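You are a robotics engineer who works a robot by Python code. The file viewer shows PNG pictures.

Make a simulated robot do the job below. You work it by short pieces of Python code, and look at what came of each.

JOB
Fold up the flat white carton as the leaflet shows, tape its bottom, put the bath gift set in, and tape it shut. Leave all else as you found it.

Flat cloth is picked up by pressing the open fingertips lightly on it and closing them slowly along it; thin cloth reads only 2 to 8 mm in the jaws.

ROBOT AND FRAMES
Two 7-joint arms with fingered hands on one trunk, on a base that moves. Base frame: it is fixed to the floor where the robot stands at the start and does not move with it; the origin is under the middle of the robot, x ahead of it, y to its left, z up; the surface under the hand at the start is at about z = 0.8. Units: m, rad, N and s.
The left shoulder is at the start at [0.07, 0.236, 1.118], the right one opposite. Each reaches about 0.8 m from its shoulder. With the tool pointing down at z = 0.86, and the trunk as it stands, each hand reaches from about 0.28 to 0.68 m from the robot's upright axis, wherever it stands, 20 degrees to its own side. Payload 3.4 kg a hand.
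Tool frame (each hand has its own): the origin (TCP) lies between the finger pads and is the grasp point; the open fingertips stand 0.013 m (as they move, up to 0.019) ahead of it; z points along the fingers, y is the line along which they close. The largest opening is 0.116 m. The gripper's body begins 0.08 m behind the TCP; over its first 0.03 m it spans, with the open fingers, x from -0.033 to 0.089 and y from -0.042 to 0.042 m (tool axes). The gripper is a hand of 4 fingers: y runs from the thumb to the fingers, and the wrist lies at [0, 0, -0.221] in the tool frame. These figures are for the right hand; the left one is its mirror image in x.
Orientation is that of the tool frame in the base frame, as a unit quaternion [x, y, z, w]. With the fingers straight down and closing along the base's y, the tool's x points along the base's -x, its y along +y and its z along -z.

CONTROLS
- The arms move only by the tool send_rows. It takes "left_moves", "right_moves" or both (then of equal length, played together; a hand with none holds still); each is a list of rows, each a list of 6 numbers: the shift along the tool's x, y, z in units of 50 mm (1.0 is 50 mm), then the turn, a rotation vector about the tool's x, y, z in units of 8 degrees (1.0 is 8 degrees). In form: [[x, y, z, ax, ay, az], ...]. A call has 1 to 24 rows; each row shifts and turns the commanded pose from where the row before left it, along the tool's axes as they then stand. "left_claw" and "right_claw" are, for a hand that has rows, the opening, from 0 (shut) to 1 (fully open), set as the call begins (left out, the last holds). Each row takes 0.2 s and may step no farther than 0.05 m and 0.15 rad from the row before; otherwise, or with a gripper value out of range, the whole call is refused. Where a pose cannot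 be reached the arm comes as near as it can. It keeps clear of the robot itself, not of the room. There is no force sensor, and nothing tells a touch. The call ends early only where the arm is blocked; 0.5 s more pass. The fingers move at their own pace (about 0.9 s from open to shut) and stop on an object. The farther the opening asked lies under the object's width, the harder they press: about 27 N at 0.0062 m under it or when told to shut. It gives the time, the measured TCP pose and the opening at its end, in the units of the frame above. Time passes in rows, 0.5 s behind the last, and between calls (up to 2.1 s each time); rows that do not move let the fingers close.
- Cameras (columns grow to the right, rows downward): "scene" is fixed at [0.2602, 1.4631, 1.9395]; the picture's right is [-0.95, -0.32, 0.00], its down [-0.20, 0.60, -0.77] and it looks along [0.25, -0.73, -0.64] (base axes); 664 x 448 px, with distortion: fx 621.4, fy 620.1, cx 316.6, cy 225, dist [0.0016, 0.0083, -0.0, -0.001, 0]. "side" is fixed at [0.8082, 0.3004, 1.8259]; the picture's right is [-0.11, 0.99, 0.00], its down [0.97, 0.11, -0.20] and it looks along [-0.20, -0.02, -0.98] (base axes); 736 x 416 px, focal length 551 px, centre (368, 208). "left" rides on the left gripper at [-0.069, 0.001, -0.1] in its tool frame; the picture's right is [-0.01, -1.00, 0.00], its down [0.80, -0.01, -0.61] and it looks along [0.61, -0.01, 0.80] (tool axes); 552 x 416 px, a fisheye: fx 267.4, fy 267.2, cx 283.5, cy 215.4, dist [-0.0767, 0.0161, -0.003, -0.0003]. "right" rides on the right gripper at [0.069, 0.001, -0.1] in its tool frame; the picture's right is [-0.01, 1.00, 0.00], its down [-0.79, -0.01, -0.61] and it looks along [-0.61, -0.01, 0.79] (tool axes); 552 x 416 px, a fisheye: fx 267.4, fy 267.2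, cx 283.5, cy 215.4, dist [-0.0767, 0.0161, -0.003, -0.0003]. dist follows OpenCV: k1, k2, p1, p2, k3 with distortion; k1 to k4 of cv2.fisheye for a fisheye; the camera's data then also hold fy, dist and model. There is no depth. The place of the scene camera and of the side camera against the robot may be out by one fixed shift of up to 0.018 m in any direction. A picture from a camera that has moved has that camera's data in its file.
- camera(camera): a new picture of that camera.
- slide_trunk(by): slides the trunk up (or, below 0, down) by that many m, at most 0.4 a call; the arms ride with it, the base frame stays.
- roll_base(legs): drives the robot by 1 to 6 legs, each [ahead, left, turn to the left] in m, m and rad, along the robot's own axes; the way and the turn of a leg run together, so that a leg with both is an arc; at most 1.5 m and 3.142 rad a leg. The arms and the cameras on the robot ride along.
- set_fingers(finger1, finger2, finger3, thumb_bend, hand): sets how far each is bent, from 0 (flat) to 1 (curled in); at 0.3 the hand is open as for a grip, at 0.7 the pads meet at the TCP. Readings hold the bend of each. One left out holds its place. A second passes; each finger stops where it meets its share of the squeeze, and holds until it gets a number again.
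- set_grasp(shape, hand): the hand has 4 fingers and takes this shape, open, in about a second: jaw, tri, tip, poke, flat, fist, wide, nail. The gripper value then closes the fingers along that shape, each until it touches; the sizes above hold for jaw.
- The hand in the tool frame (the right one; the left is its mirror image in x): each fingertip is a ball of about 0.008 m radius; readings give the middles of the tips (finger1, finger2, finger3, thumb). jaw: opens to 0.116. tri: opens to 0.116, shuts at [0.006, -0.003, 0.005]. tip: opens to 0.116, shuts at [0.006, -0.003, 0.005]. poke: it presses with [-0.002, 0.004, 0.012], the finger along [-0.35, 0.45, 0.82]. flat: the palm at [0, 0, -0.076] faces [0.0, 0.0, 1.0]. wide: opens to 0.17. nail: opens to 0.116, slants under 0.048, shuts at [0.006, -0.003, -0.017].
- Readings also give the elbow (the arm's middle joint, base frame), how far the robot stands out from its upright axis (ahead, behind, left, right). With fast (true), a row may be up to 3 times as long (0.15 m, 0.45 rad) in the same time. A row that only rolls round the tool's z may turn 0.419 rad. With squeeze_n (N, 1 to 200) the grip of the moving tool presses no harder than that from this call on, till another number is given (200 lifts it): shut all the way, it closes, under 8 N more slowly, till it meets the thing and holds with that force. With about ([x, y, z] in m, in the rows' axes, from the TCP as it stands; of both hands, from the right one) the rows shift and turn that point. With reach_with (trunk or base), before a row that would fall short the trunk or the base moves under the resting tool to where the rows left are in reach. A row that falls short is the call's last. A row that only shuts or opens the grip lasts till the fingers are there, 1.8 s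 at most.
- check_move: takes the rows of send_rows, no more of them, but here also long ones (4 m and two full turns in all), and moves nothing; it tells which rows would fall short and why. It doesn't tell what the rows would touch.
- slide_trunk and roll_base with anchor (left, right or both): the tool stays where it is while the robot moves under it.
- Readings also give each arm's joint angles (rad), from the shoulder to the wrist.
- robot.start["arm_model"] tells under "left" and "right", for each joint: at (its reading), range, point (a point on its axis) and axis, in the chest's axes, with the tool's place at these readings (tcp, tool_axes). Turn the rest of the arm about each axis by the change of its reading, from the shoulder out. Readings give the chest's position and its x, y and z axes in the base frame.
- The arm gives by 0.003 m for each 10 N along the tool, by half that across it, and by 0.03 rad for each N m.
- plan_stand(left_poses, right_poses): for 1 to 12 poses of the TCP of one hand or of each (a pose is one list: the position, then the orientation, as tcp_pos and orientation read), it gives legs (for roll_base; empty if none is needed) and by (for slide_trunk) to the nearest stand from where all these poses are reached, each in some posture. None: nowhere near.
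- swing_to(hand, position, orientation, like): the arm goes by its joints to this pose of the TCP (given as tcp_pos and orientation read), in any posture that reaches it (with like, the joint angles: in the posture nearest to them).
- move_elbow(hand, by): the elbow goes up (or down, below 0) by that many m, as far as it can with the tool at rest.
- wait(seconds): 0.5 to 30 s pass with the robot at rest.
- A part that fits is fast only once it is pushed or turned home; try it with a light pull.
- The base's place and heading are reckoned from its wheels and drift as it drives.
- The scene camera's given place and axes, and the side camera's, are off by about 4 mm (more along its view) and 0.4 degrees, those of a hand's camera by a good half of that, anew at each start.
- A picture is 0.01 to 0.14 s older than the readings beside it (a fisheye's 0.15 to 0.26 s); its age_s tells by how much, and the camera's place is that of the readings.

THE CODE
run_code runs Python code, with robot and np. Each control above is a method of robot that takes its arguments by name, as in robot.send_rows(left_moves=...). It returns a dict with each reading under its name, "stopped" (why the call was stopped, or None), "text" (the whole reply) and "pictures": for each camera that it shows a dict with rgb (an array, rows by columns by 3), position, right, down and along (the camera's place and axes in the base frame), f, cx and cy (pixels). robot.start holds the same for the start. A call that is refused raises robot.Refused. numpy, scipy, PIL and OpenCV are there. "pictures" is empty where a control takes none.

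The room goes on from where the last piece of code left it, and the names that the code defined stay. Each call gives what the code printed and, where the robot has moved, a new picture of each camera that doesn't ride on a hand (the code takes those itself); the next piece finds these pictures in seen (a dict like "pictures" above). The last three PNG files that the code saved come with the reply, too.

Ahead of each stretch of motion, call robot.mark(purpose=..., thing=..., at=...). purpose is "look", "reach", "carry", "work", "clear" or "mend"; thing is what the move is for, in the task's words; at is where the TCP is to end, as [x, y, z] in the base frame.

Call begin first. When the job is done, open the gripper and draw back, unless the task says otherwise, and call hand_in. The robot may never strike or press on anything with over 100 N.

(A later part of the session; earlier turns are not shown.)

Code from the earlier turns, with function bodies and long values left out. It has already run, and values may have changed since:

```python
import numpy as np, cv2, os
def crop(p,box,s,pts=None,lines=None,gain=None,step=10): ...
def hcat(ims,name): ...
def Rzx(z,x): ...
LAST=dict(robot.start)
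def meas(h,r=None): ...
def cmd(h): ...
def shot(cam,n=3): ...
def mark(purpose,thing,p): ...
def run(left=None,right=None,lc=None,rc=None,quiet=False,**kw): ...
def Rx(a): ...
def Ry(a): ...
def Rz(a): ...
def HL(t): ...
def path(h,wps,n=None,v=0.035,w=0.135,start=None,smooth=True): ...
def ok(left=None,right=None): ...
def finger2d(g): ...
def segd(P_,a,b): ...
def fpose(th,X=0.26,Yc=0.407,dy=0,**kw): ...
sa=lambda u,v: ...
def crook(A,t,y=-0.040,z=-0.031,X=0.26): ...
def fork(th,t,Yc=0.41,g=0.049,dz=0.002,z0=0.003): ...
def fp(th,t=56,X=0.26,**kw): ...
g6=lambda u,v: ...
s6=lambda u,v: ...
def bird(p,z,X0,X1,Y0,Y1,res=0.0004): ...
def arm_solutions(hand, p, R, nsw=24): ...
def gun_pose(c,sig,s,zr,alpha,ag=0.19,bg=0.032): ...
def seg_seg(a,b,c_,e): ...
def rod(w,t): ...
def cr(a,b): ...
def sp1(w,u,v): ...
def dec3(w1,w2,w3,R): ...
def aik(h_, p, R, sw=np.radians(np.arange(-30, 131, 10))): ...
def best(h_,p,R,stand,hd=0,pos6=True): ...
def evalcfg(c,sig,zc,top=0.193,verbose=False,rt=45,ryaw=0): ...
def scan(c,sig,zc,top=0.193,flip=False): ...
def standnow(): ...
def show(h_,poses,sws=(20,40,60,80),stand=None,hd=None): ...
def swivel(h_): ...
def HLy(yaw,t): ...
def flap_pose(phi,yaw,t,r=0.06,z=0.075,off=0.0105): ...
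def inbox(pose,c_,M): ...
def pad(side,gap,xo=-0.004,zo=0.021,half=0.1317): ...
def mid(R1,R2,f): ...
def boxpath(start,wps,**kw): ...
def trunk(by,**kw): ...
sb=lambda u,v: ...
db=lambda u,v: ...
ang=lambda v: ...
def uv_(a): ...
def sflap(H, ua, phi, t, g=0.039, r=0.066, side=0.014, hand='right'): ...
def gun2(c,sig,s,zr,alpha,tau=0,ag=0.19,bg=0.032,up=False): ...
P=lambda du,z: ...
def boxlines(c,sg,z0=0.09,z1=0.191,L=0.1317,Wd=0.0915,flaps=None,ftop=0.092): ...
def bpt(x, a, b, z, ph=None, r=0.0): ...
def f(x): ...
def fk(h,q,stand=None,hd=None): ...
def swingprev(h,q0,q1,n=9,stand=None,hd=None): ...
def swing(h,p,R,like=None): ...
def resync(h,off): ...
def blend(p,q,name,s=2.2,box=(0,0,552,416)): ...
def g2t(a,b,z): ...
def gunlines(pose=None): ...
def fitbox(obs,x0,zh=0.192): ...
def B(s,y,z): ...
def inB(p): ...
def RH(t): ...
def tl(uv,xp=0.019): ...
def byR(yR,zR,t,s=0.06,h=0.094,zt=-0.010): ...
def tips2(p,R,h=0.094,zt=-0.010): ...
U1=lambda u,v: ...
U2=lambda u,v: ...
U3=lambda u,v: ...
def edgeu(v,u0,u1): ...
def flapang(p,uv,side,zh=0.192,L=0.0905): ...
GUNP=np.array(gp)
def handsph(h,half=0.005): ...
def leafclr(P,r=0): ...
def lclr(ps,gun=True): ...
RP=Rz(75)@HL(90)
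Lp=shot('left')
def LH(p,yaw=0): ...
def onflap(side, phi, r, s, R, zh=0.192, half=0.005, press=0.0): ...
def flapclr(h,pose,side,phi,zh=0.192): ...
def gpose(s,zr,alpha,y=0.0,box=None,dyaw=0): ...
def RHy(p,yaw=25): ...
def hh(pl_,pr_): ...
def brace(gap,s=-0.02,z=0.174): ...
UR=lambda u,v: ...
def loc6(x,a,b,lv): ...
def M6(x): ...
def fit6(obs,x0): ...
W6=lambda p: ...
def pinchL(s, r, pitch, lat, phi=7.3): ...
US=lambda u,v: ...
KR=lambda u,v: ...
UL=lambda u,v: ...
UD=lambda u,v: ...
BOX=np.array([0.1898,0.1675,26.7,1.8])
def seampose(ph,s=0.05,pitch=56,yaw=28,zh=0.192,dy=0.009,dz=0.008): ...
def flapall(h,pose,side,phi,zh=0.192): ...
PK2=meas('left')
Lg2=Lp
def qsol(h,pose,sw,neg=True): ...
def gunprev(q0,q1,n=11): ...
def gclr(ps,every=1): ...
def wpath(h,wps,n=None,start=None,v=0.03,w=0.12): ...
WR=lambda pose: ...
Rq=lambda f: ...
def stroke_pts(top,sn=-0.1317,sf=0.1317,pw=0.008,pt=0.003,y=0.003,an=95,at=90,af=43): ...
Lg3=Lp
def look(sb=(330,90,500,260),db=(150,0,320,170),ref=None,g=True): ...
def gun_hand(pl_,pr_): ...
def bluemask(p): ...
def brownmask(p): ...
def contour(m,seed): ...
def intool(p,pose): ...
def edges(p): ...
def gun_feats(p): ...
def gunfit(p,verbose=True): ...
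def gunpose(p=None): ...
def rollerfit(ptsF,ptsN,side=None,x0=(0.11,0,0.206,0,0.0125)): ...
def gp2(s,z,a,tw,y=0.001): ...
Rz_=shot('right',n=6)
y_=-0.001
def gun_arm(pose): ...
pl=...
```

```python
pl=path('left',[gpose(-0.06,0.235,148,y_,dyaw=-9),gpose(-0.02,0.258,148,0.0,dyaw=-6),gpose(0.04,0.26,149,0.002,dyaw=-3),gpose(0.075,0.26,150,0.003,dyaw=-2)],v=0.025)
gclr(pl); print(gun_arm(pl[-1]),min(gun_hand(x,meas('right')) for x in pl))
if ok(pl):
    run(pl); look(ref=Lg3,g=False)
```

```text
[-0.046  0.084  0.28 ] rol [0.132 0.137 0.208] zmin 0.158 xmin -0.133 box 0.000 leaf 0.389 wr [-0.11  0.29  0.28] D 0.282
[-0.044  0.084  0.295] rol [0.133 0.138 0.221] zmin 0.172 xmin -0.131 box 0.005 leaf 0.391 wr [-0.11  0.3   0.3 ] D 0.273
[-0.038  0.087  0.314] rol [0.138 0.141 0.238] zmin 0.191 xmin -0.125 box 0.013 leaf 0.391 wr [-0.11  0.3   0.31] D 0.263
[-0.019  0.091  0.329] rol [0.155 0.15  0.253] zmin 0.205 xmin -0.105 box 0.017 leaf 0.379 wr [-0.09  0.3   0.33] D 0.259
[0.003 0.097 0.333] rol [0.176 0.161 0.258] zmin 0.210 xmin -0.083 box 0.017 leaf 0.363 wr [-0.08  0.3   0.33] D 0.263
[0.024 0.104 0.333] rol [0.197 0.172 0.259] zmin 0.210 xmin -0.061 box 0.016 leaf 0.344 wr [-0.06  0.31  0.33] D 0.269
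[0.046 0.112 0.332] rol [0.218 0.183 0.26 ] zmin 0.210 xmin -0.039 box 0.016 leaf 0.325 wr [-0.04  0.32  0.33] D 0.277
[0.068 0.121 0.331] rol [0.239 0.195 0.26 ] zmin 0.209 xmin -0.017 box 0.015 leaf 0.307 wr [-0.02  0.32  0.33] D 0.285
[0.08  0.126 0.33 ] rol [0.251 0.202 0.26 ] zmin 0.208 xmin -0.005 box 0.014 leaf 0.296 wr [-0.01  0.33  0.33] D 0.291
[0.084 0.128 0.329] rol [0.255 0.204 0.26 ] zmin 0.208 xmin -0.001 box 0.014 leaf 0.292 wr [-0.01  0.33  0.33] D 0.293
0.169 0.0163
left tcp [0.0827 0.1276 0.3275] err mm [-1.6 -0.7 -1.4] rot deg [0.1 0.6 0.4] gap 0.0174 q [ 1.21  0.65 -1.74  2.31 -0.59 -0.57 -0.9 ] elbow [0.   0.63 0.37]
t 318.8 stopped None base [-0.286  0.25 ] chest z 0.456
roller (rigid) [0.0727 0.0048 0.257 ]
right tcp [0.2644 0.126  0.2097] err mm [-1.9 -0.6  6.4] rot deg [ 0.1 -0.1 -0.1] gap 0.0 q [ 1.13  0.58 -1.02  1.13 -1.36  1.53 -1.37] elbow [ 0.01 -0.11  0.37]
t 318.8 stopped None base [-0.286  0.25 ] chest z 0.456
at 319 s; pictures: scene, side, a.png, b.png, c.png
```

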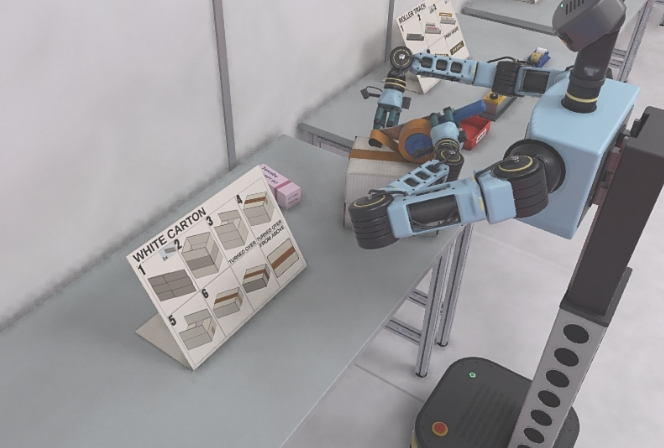

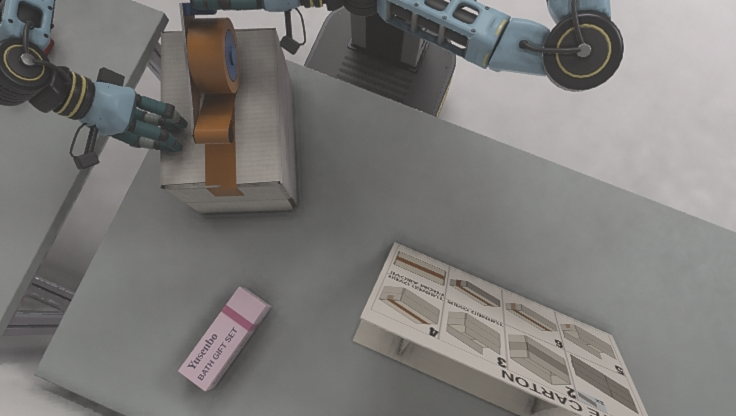

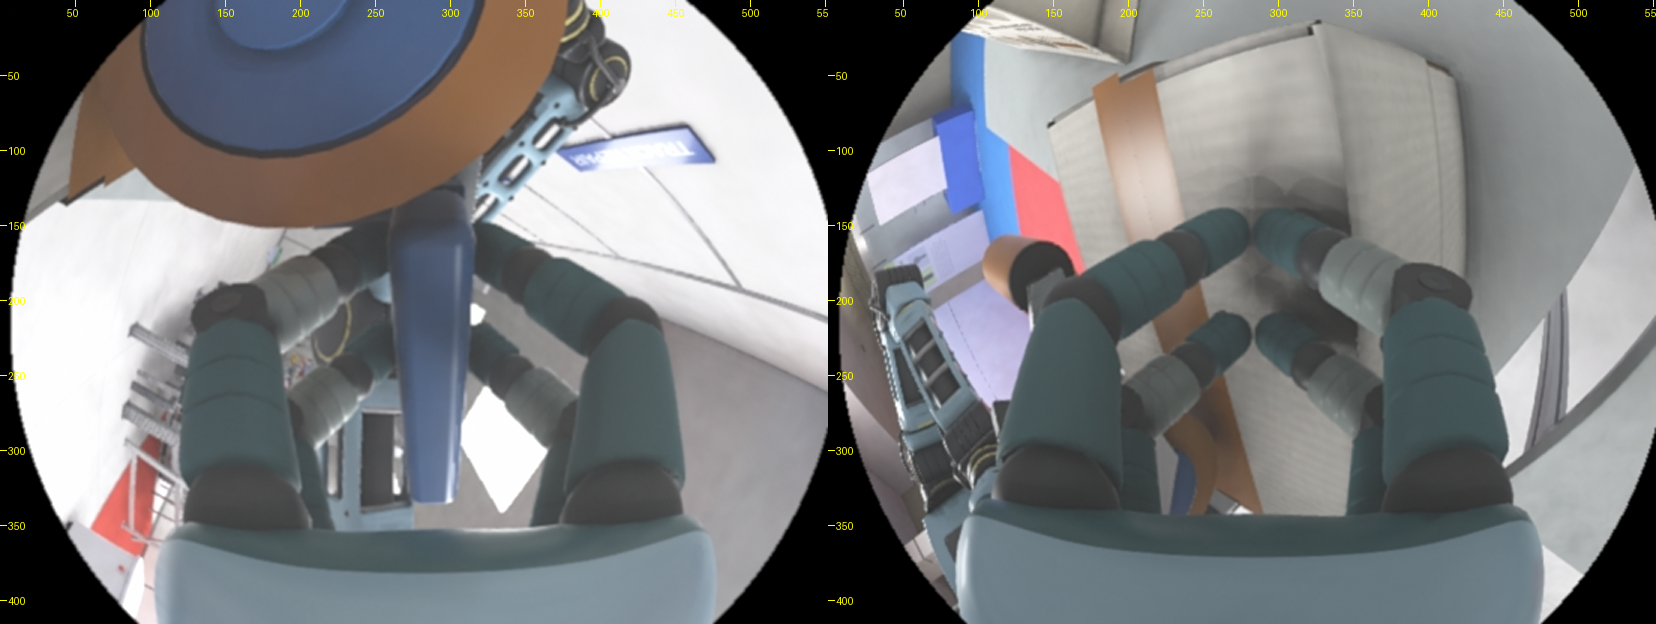

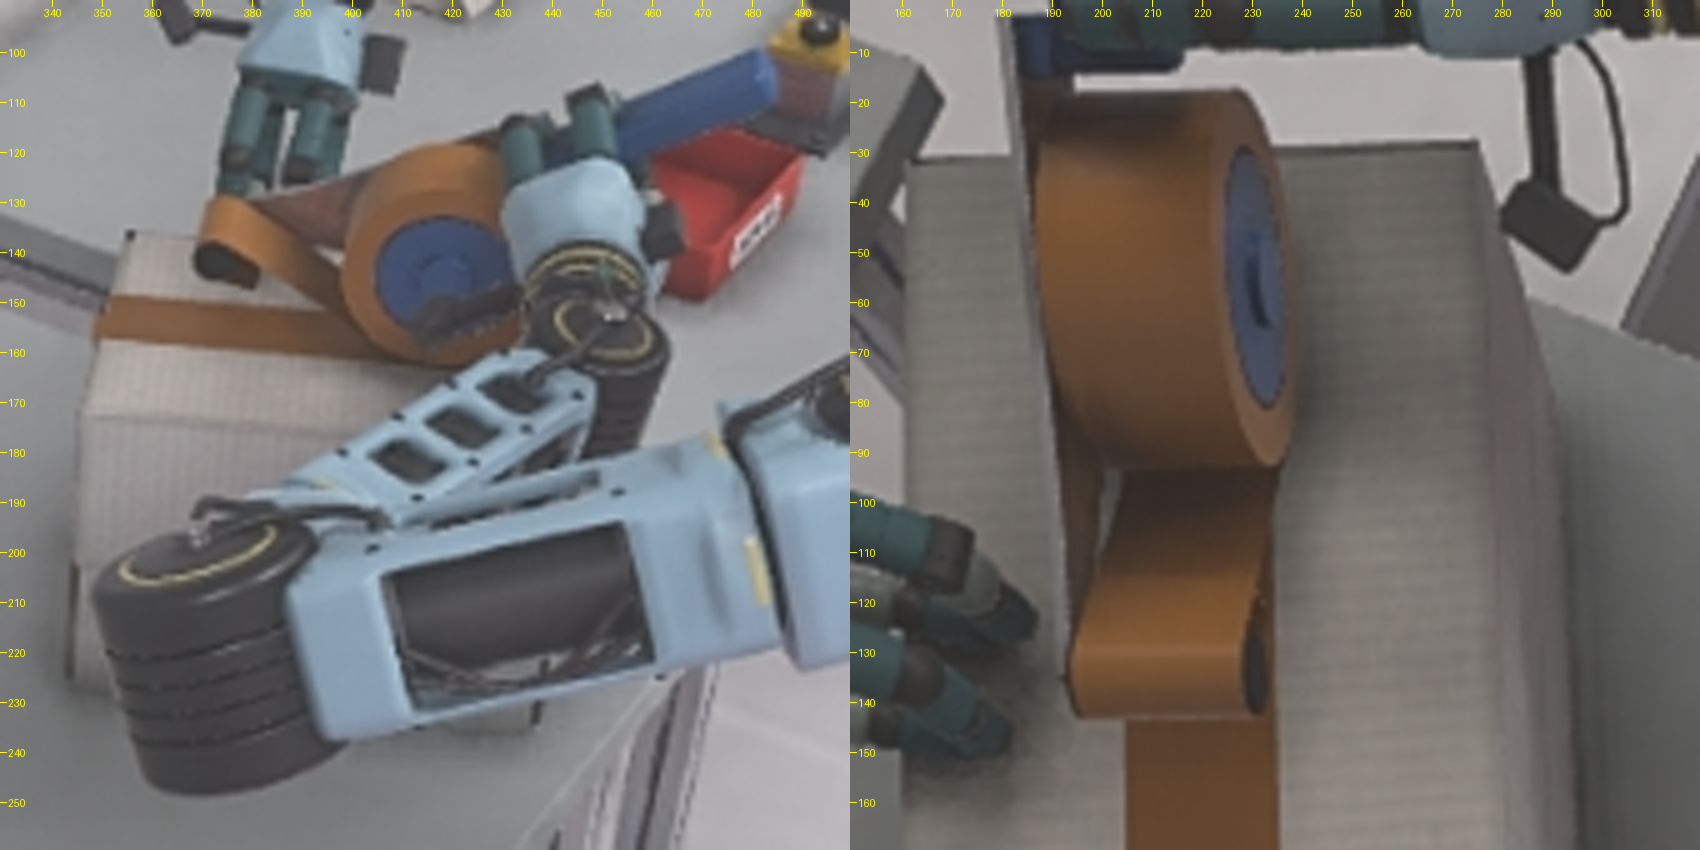

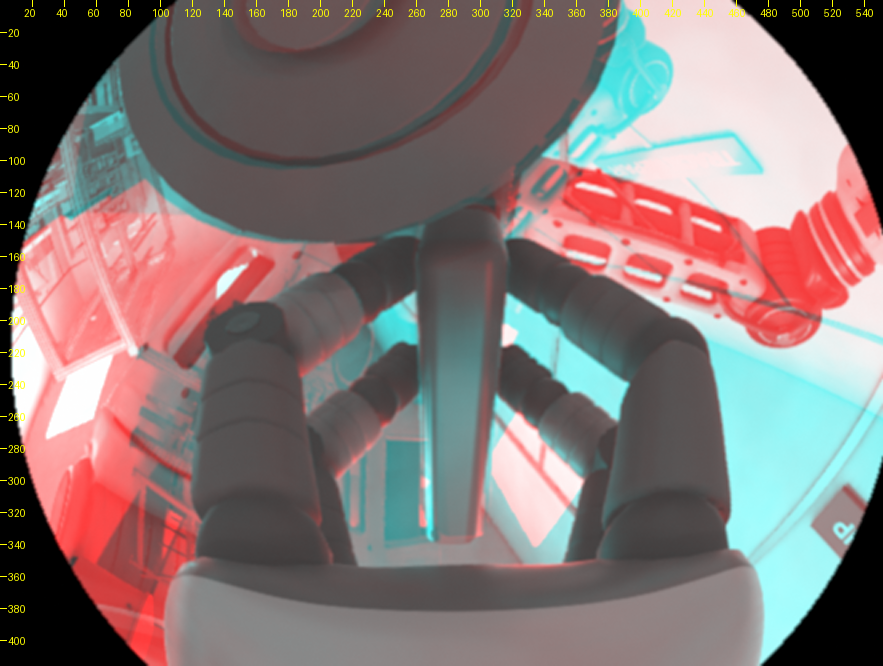

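```python
def flip_poses(c0,sg0,c1,sg1,camL,camR,dr,z0=0.11,zl=0.215,gap=0.0,n=9):
    # camL/camR: +1 camera on the far side at the start; dr: sign of the turn about the box's y
    RL0=Rzx([0,-1,0],[-camL,0,0]); RR0=Rzx([0,1,0],[camR,0,0]); h=0.0915+0.0125+gap; out=[]
    keys=[(c0,sg0,z0,0)]+[(np.array(c0)*(1-f)+np.array(c1)*f,sg0*(1-f)+sg1*f,zl,180*f) for f in np.linspace(0,1,n)]+[(c1,sg1,0.1935-z0,180)]
    for c,sg,z,th in keys:
        M=Rz(sg)@Ry(dr*th); C=np.array([c[0],c[1],z]); out.append(((C+M@[0,h,0],M@RL0),(C+M@[0,-h,0],M@RR0)))
    return out
def chain(h,poses,stand,hd,sws=np.radians([30,50,70,90,105]),neg=None):
    # best continuous chain: returns (min margin, list of q)
    M=Rz(hd); L=[]
    for p,R in poses:
        ss=aik(h,M.T@(np.array(p)-stand),M.T@R,sws)
        if not ss: return -1,None
        L.append(ss)
    cur=[(s[2],[s]) for s in L[0] if neg is None or (s[1][5]<0)==neg]
    for ss in L[1:]:
        nx=[]
        for s in ss:
            c=[(min(m,s[2]),pth+[s]) for m,pth in cur if np.abs(pth[-1][1]-s[1]).max()<0.9]
            if c: nx.append(max(c,key=lambda t:t[0]))
        cur=nx
        if not cur: return -0.5,None
    return max(cur,key=lambda t:t[0])
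c0=BOX[:2]; sg0=26.7
for stand,hd in (([-0.286,0.25,0.30],0),([-0.286,0.25,0.30],20),([-0.286,0.15,0.30],12),([-0.28,0.08,0.30],16),([-0.28,0.02,0.30],18),([-0.28,0.02,0.38],18)):
    res=[]
    for cam in (1,-1):
        for dr in (1,-1):
            fp=flip_poses(c0,sg0,(0.19,0.175),30,cam,cam,dr)
            res.append('cam%+d dr%+d L %.2f R %.2f'%(cam,dr,chain('left',[a for a,b in fp],np.array(stand),hd)[0],chain('right',[b for a,b in fp],np.array(stand),hd)[0]))
    print(stand,hd,' | '.join(res))
```

```text
[-0.286, 0.25, 0.3] 0 cam+1 dr+1 L 0.11 R -1.00 | cam+1 dr-1 L 0.11 R -1.00 | cam-1 dr+1 L 0.11 R -1.00 | cam-1 dr-1 L 0.11 R -1.00
[-0.286, 0.25, 0.3] 20 cam+1 dr+1 L 0.42 R 0.01 | cam+1 dr-1 L 0.44 R -0.50 | cam-1 dr+1 L 0.42 R -0.50 | cam-1 dr-1 L 0.44 R 0.01
[-0.286, 0.15, 0.3] 12 cam+1 dr+1 L 0.32 R 0.17 | cam+1 dr-1 L 0.32 R 0.13 | cam-1 dr+1 L 0.32 R 0.12 | cam-1 dr-1 L 0.32 R 0.17
[-0.28, 0.08, 0.3] 16 cam+1 dr+1 L 0.45 R 0.40 | cam+1 dr-1 L 0.45 R 0.27 | cam-1 dr+1 L 0.45 R 0.27 | cam-1 dr-1 L 0.45 R 0.40
[-0.28, 0.02, 0.3] 18 cam+1 dr+1 L 0.60 R 0.51 | cam+1 dr-1 L 0.60 R 0.38 | cam-1 dr+1 L 0.60 R 0.38 | cam-1 dr-1 L 0.60 R 0.51
[-0.28, 0.02, 0.38] 18 cam+1 dr+1 L 0.72 R -1.00 | cam+1 dr-1 L 0.70 R -1.00 | cam-1 dr+1 L 0.70 R -1.00 | cam-1 dr-1 L 0.72 R -1.00
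at 319 s; pictures: none, as the robot has not moved
```

```python
back=[(np.array([0.03,0.375,0.42]),gpose(0,0,128)[1]@Rx(-8)),(np.array([0.08,0.49,0.52]),Rq(0.52)),(np.array([0.12,0.65,0.49]),Rq(0.24)),(np.array([0.13,0.765,0.38]),Rz(66)@HL(84)),WR((PK2[0]+[0,0,0.04],RP)),WR((PK2[0]+[0,0,0.012],RP))]
pl=wpath('left',back,v=0.034,w=0.125); print(len(pl)); gclr(pl); print(ok(pl),[gun_hand(x,meas('right')) for x in pl[:10]])
```

```text
35
[0.086 0.131 0.334] rol [0.256 0.206 0.261] zmin 0.211 xmin 0.002 box 0.017 leaf 0.291 wr [-0.01  0.33  0.34] D 0.289
[0.092 0.139 0.35 ] rol [0.257 0.211 0.264] zmin 0.223 xmin 0.011 box 0.029 leaf 0.286 wr [0.   0.34 0.36] D 0.282
[0.101 0.152 0.376] rol [0.255 0.219 0.269] zmin 0.241 xmin 0.025 box 0.047 leaf 0.281 wr [0.02 0.36 0.39] D 0.276
[0.106 0.164 0.396] rol [0.247 0.226 0.269] zmin 0.255 xmin 0.037 box 0.061 leaf 0.278 wr [0.03 0.37 0.41] D 0.274
[0.12  0.179 0.404] rol [0.247 0.247 0.265] zmin 0.250 xmin 0.059 box 0.056 leaf 0.260 wr [0.03 0.38 0.43] D 0.273
[0.144 0.199 0.407] rol [0.252 0.281 0.261] zmin 0.245 xmin 0.091 box 0.051 leaf 0.230 wr [0.04 0.39 0.44] D 0.274
[0.165 0.22  0.408] rol [0.254 0.315 0.257] zmin 0.240 xmin 0.114 box 0.046 leaf 0.204 wr [0.04 0.4  0.45] D 0.275
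[0.183 0.242 0.408] rol [0.251 0.347 0.253] zmin 0.234 xmin 0.124 box 0.043 leaf 0.184 wr [0.05 0.41 0.46] D 0.277
[0.198 0.265 0.406] rol [0.245 0.378 0.249] zmin 0.229 xmin 0.131 box 0.059 leaf 0.166 wr [0.05 0.42 0.47] D 0.279
[0.21  0.288 0.403] rol [0.235 0.407 0.245] zmin 0.224 xmin 0.135 box 0.068 leaf 0.147 wr [0.05 0.42 0.48] D 0.281
[0.22  0.313 0.399] rol [0.221 0.435 0.242] zmin 0.219 xmin 0.138 box 0.077 leaf 0.137 wr [0.06 0.43 0.49] D 0.283
[0.227 0.338 0.393] rol [0.204 0.462 0.239] zmin 0.215 xmin 0.136 box 0.088 leaf 0.138 wr [0.06 0.44 0.5 ] D 0.286
[0.231 0.365 0.387] rol [0.185 0.488 0.237] zmin 0.211 xmin 0.132 box 0.101 leaf 0.148 wr [0.06 0.44 0.51] D 0.289
[0.232 0.392 0.379] rol [0.164 0.512 0.235] zmin 0.208 xmin 0.126 box 0.115 leaf 0.166 wr [0.07 0.45 0.51] D 0.292
[0.231 0.42  0.371] rol [0.142 0.534 0.234] zmin 0.206 xmin 0.114 box 0.130 leaf 0.179 wr [0.07 0.46 0.52] D 0.295
[0.228 0.45  0.362] rol [0.118 0.556 0.234] zmin 0.205 xmin 0.091 box 0.147 leaf 0.179 wr [0.07 0.47 0.52] D 0.299
[0.223 0.48  0.352] rol [0.094 0.576 0.234] zmin 0.205 xmin 0.068 box 0.167 leaf 0.161 wr [0.08 0.49 0.52] D 0.303
[0.219 0.508 0.344] rol [0.075 0.588 0.232] zmin 0.202 xmin 0.049 box 0.183 leaf 0.150 wr [0.08 0.5  0.52] D 0.309
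[0.216 0.541 0.335] rol [0.059 0.6   0.228] zmin 0.198 xmin 0.034 box 0.203 leaf 0.143 wr [0.09 0.53 0.52] D 0.317
[0.213 0.577 0.325] rol [0.045 0.615 0.224] zmin 0.194 xmin 0.021 box 0.225 leaf 0.135 wr [0.1  0.55 0.51] D 0.329
[0.208 0.613 0.313] rol [0.033 0.63  0.22 ] zmin 0.189 xmin 0.010 box 0.250 leaf 0.130 wr [0.11 0.58 0.51] D 0.342
[0.202 0.647 0.301] rol [0.021 0.642 0.217] zmin 0.186 xmin -0.000 box 0.273 leaf 0.126 wr [0.11 0.61 0.5 ] D 0.357
[0.193 0.676 0.289] rol [0.01  0.649 0.214] zmin 0.183 xmin -0.010 box 0.293 leaf 0.126 wr [0.12 0.64 0.49] D 0.371
[0.184 0.696 0.277] rol [0.003 0.647 0.211] zmin 0.179 xmin -0.016 box 0.305 leaf 0.128 wr [0.12 0.66 0.49] D 0.382
[0.178 0.713 0.263] rol [0.002 0.64  0.204] zmin 0.173 xmin -0.016 box 0.313 leaf 0.128 wr [0.12 0.68 0.48] D 0.393
[0.171 0.728 0.247] rol [0.002 0.633 0.196] zmin 0.166 xmin -0.015 box 0.319 leaf 0.128 wr [0.12 0.7  0.46] D 0.404
[0.164 0.741 0.228] rol [0.006 0.626 0.188] zmin 0.157 xmin -0.010 box 0.324 leaf 0.127 wr [0.12 0.72 0.45] D 0.416
[0.159 0.75  0.208] rol [0.013 0.617 0.178] zmin 0.147 xmin -0.002 box 0.327 leaf 0.126 wr [0.13 0.74 0.43] D 0.428
[0.154 0.756 0.187] rol [0.024 0.606 0.167] zmin 0.137 xmin 0.009 box 0.326 leaf 0.123 wr [0.13 0.75 0.41] D 0.439
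[0.151 0.756 0.165] rol [0.038 0.593 0.156] zmin 0.126 xmin 0.023 box 0.321 leaf 0.120 wr [0.13 0.76 0.38] D 0.450
[0.15  0.763 0.138] rol [0.048 0.593 0.133] zmin 0.103 xmin 0.034 box 0.326 leaf 0.106 wr [0.14 0.77 0.36] D 0.463
[0.153 0.772 0.103] rol [0.06  0.596 0.099] zmin 0.070 xmin 0.047 box 0.332 leaf 0.082 wr [0.15 0.77 0.32] D 0.482
[0.15  0.776 0.068] rol [0.067 0.595 0.065] zmin 0.036 xmin 0.055 box 0.333 leaf 0.062 wr [0.15 0.78 0.29] D 0.497
[0.15  0.776 0.048] rol [0.067 0.595 0.045] zmin 0.016 xmin 0.055 box 0.333 leaf 0.052 wr [0.15 0.78 0.27] D 0.505
[0.15  0.776 0.041] rol [0.067 0.595 0.038] zmin 0.009 xmin 0.055 box 0.333 leaf 0.049 wr [0.15 0.78 0.26] D 0.507
True [np.float64(0.0273), np.float64(0.0317), np.float64(0.0402), np.float64(0.05), np.float64(0.0657), np.float64(0.0838), np.float64(0.1025), np.float64(0.1127), np.float64(0.1223), np.float64(0.1356)]
at 319 s; pictures: scene, side
```

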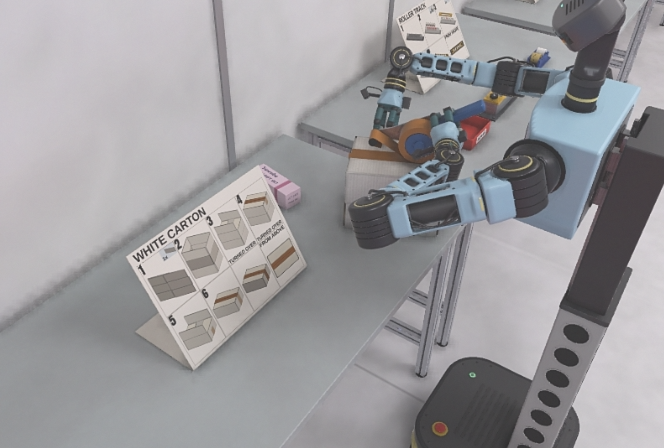

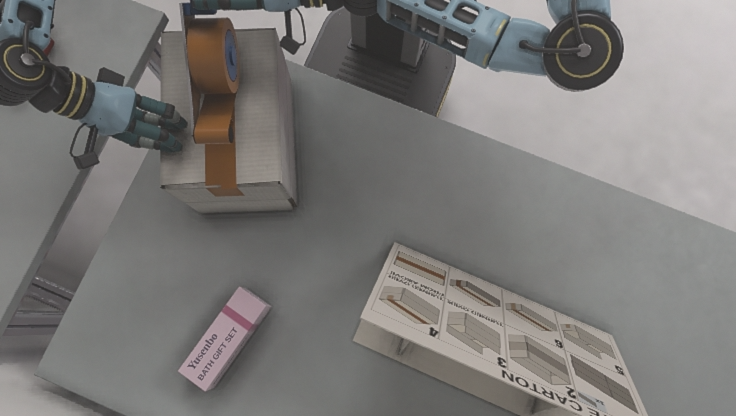

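```python
back[-1]=WR((PK2[0]+[0,0,0.02],RP)); pl=wpath('left',back,v=0.034,w=0.125)
mark('carry','tape dispenser',PK2[0]); run(pl[:17]); plrest=pl[17:]
look(ref=Lg3,g=False); print(ok(plrest))
```

```text
left tcp [0.2202 0.4787 0.3516] err mm [-3.3  2.3 -2. ] rot deg [-0.   0.1  0.3] gap 0.0174 q [ 2.2   1.18 -2.01  2.27  1.21 -1.17 -0.75] elbow [-0.11  0.73  0.52]
t 323.1 stopped None base [-0.286  0.25 ] chest z 0.455
roller (rigid) [0.0967 0.4078 0.2324]
right tcp [0.2647 0.127  0.2098] err mm [-1.7  0.4  6.5] rot deg [ 0.1 -0.1 -0.1] gap 0.0 q [ 1.13  0.58 -1.02  1.13 -1.36  1.53 -1.37] elbow [ 0.01 -0.11  0.37]
t 323.1 stopped None base [-0.286  0.25 ] chest z 0.455
True
at 323 s; pictures: scene, side, a.png, b.png, c.png
```

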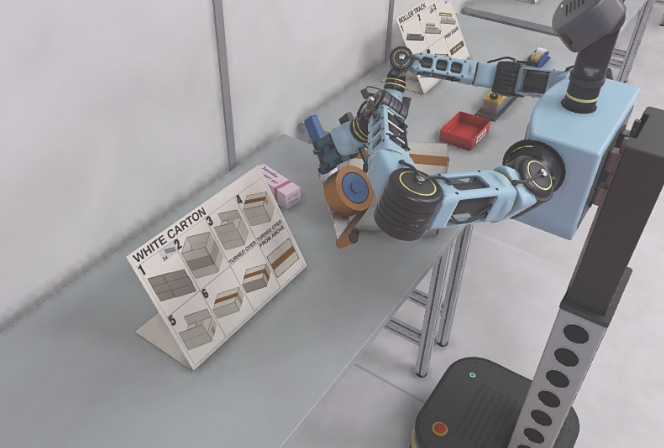

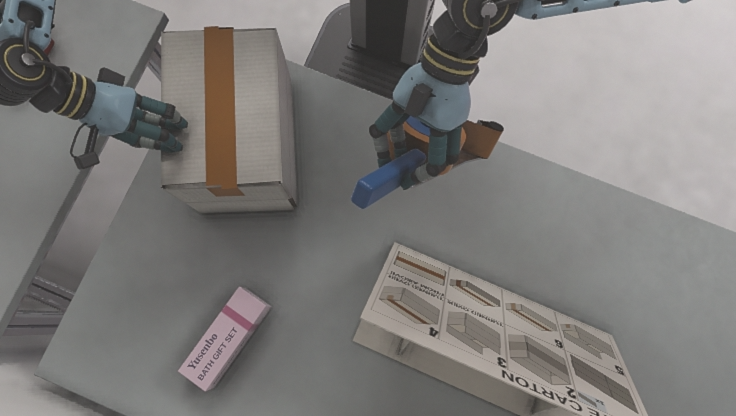

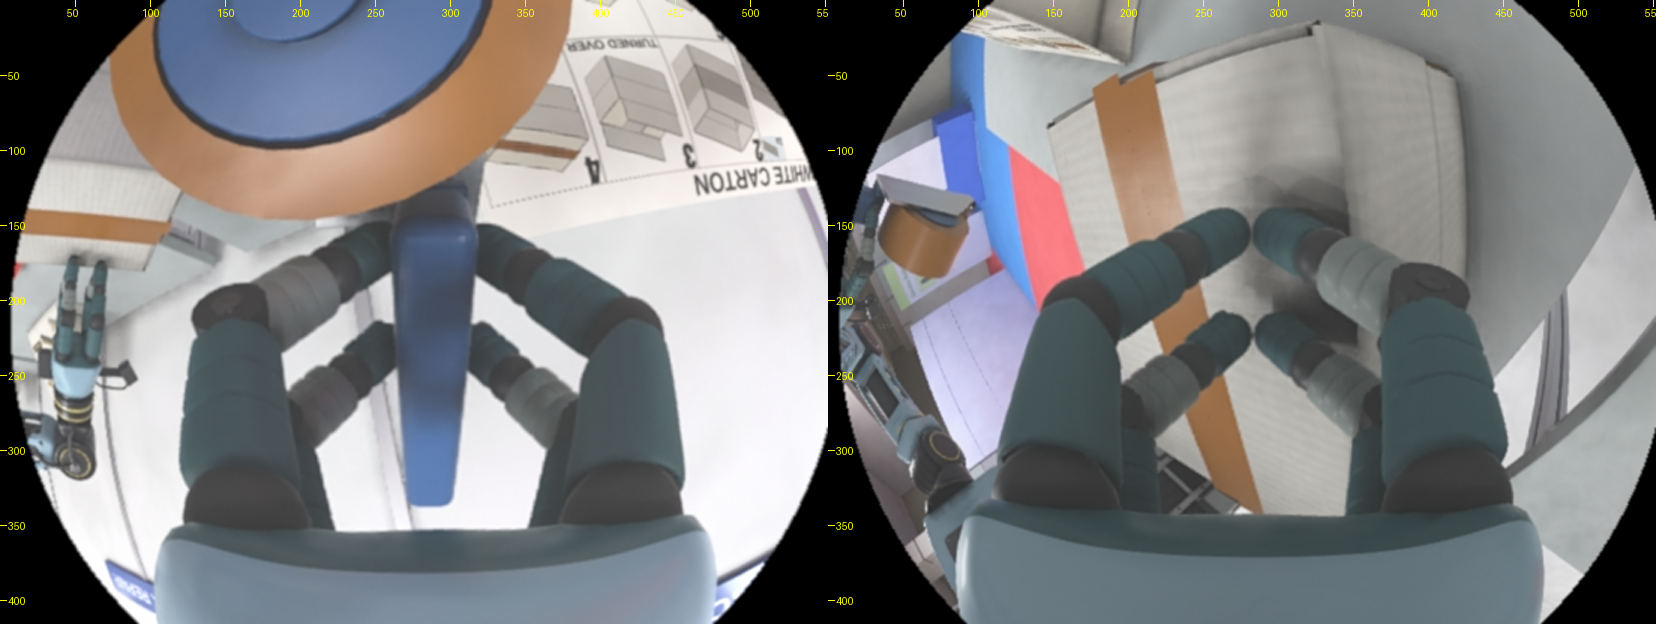

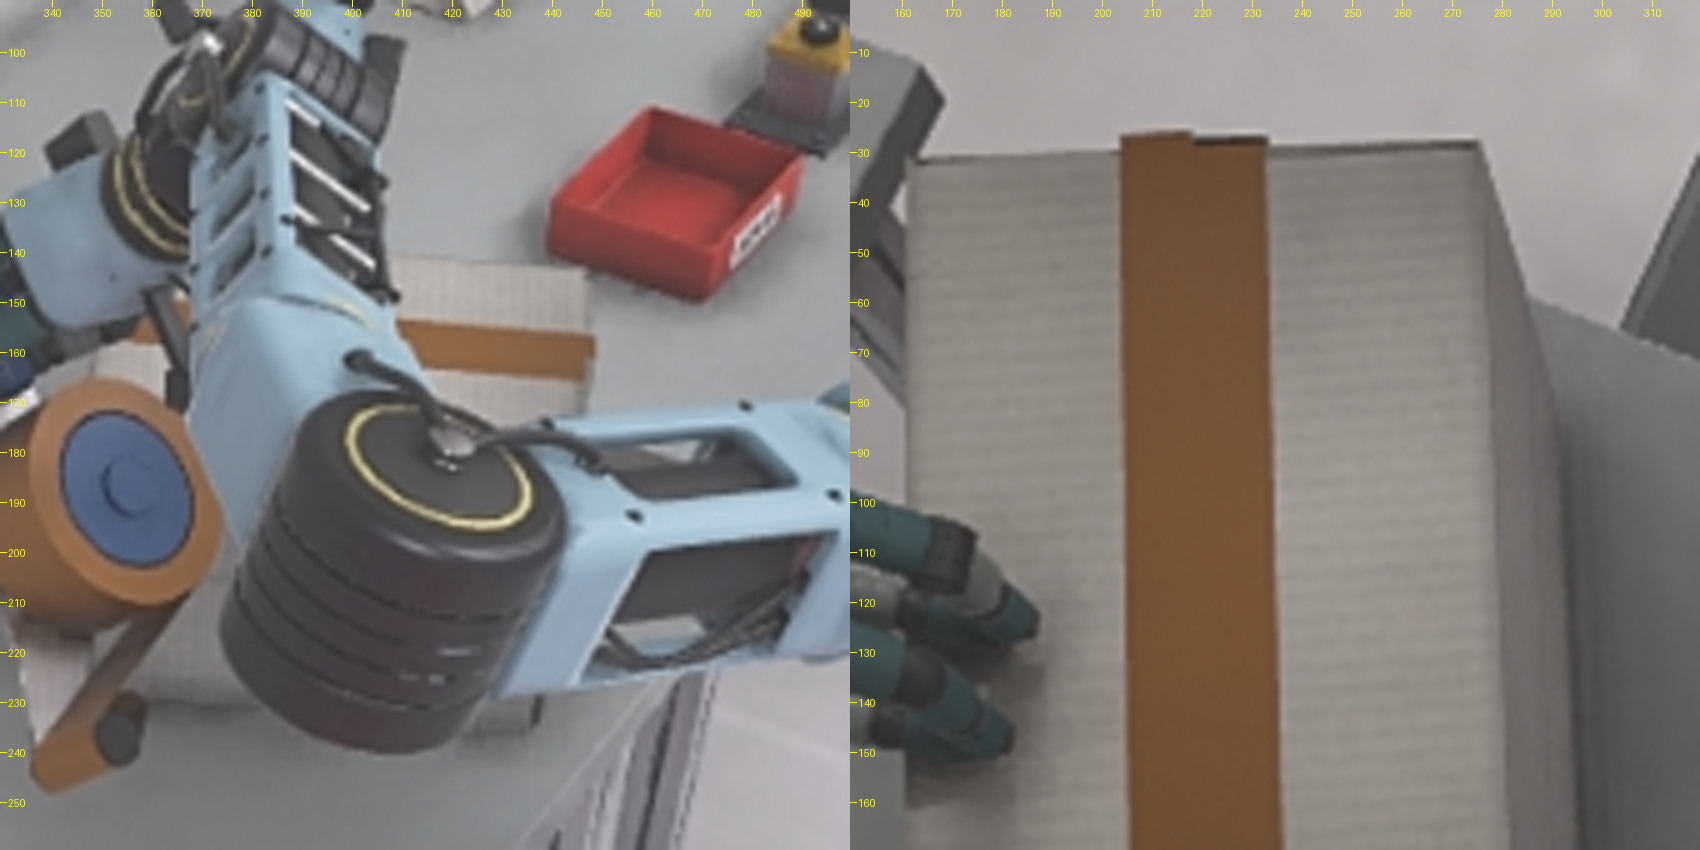

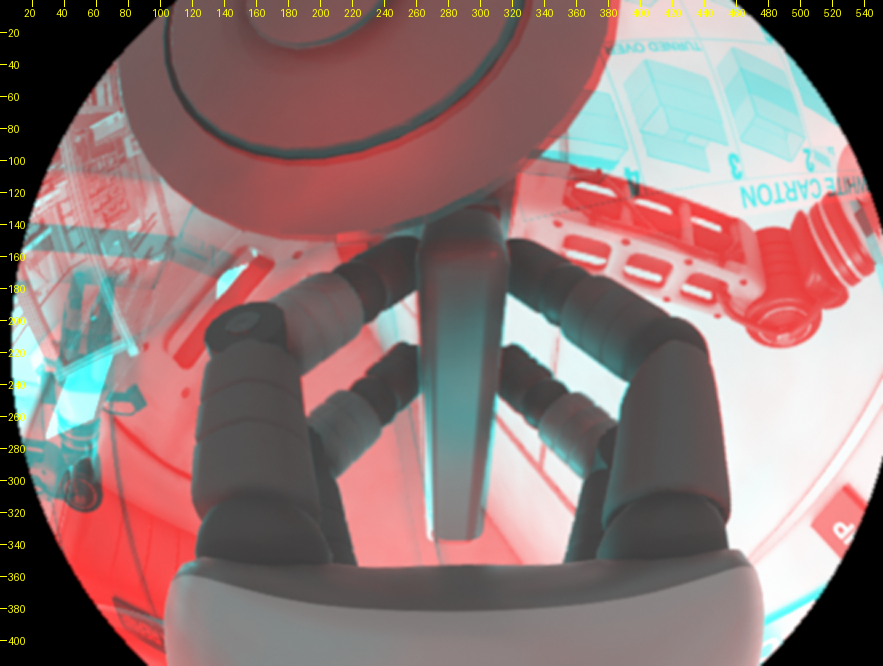

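```python
resync('left',[-0.002,0.001,-0.002])
q,Q=cmd('right'); pr=[(q+[0,0,z_],Q) for z_ in (0.002,0.006,0.014,0.026,0.04,0.05,0.055)]
if ok(plrest,pr): run(plrest,pr)
look(ref=Lg2,g=False)
```

```text
left tcp [0.1492 0.7768 0.0487] err mm [-1.1  0.3 -0.3] rot deg [-0.2  0.6  0.1] gap 0.0174 q [ 1.55  1.24 -2.18  1.27  1.78 -0.98 -0.3 ] elbow [-0.11  0.74  0.44]
right tcp [0.2656 0.1255 0.2577] err mm [-0.7 -1.1 -0.6] rot deg [-0.2 -0.  -0.2] gap 0.0 q [ 1.2   0.6  -1.    1.19 -1.33  1.6  -1.29] elbow [ 0.02 -0.12  0.38]
t 328.3 stopped None base [-0.286  0.25 ] chest z 0.456
roller (rigid) [0.0817 0.4381 0.0474]
right tcp [0.2656 0.1255 0.2577] err mm [-0.7 -1.1 -0.6] rot deg [-0.2 -0.  -0.2] gap 0.0 q [ 1.2   0.6  -1.    1.19 -1.33  1.6  -1.29] elbow [ 0.02 -0.12  0.38]
t 328.3 stopped None base [-0.286  0.25 ] chest z 0.456
at 328 s; pictures: scene, side, a.png, b.png, c.png
```

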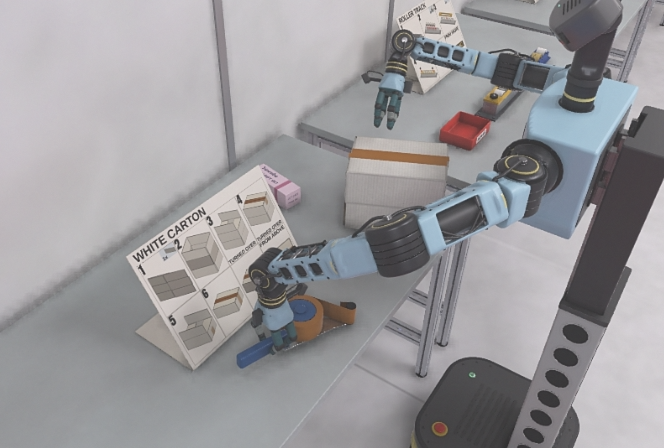

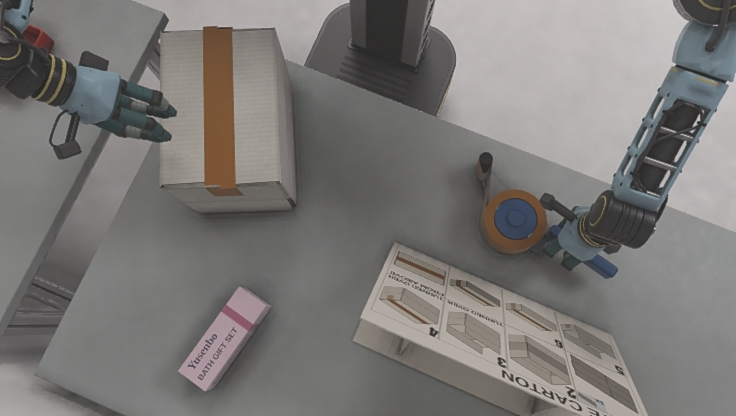

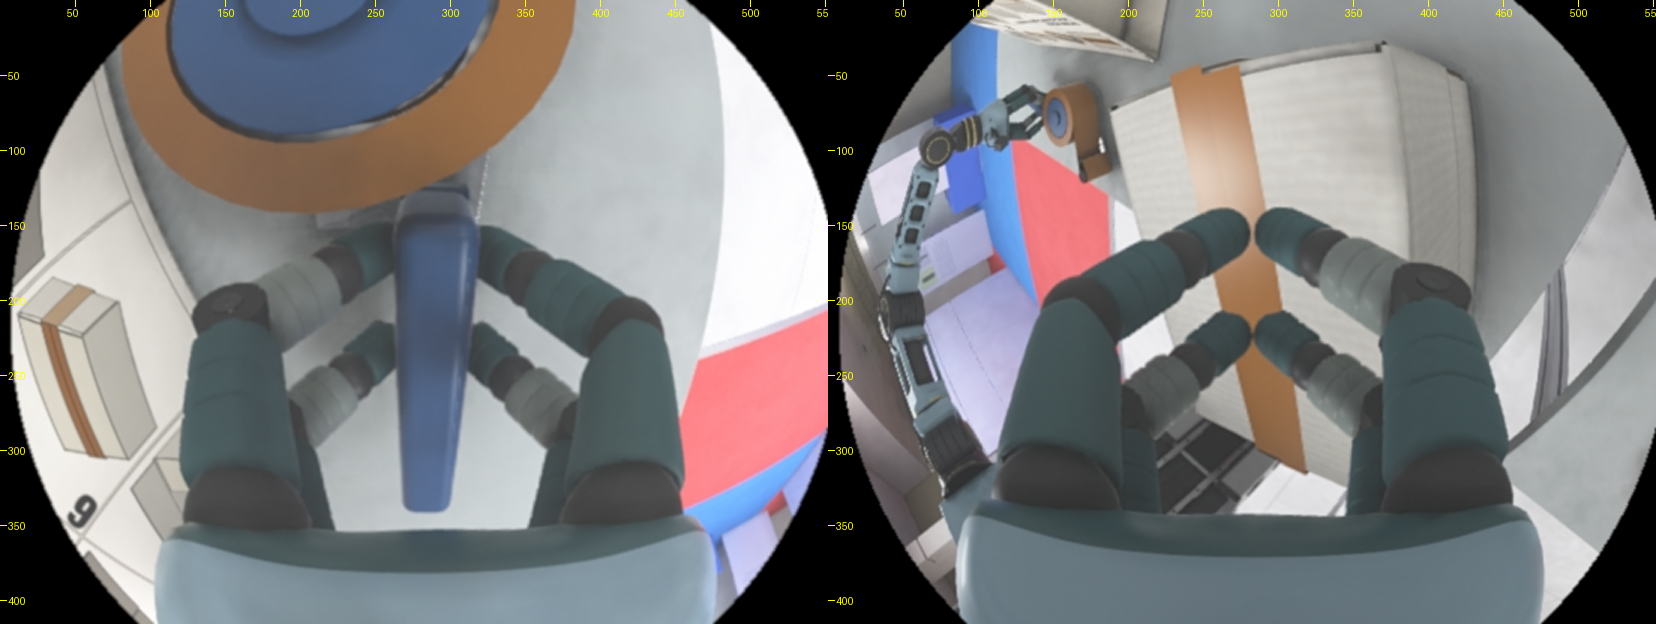

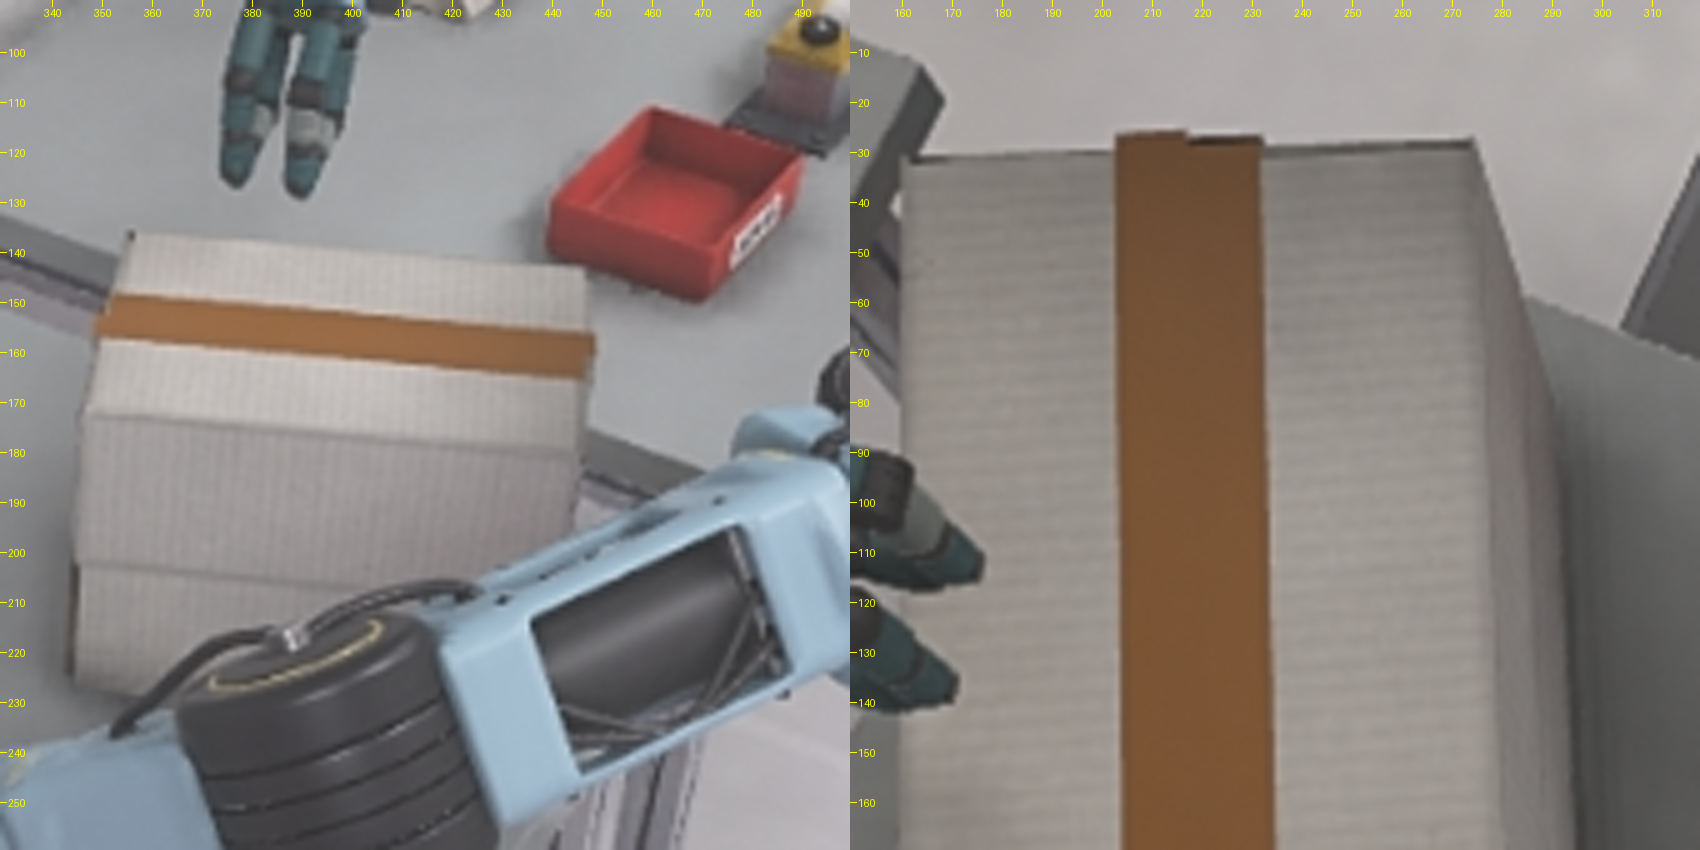

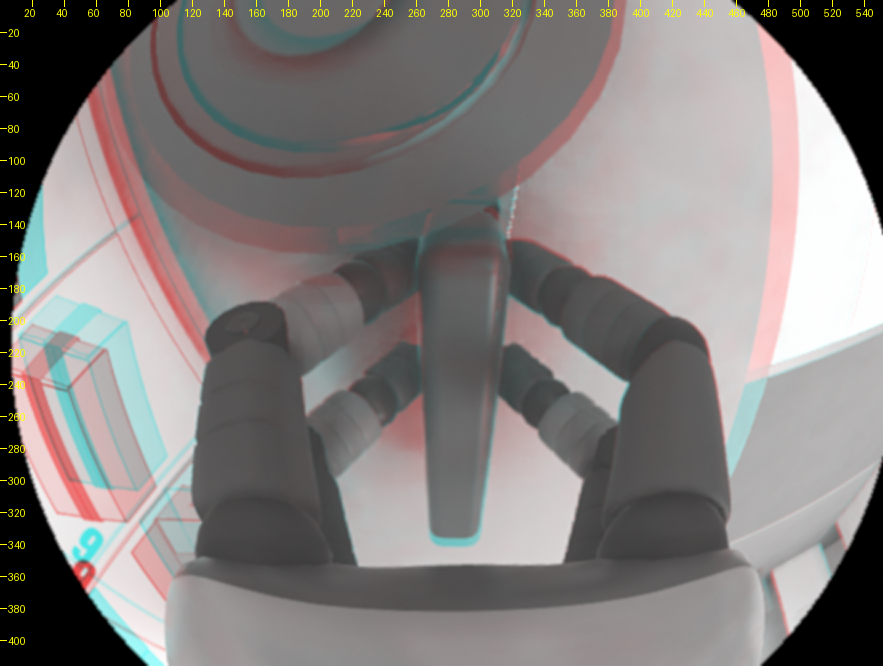

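```python
p,R=cmd('left'); dz=0.0315-meas('left')[0][2]
run([(p+[0,0,dz*f],R) for f in (0.3,0.65,0.9,1)]); PKm2=meas('left')
mark('clear','tape dispenser',p+[0,0,0.1]); run([cmd('left')],lc=0.42)
look(ref=Lg2,g=False); PK3=meas('left'); Lg4=Lp
```

```text
left tcp [0.1487 0.7756 0.0331] err mm [-1.6 -0.9  1.3] rot deg [-0.7  0.9 -0. ] gap 0.0177 q [ 1.49  1.2  -2.17  1.21  1.83 -0.95 -0.33] elbow [-0.1   0.73  0.43]
t 329.7 stopped None base [-0.286  0.25 ] chest z 0.456
left tcp [0.1474 0.7752 0.0325] err mm [-3.  -1.3  0.7] rot deg [-0.   0.6  0.1] gap 0.049 q [ 1.5   1.21 -2.17  1.23  1.8  -0.94 -0.31] elbow [-0.1   0.73  0.43]
t 331.8 stopped None base [-0.286  0.25 ] chest z 0.456
roller (rigid) [0.0794 0.4375 0.0307]
right tcp [0.2654 0.1252 0.2578] err mm [-1.  -1.3 -0.5] rot deg [-0.2 -0.  -0.2] gap 0.0 q [ 1.2   0.6  -1.    1.19 -1.33  1.6  -1.29] elbow [ 0.02 -0.12  0.38]
t 331.8 stopped None base [-0.286  0.25 ] chest z 0.456
at 332 s; pictures: scene, side, a.png, b.png, c.png
```

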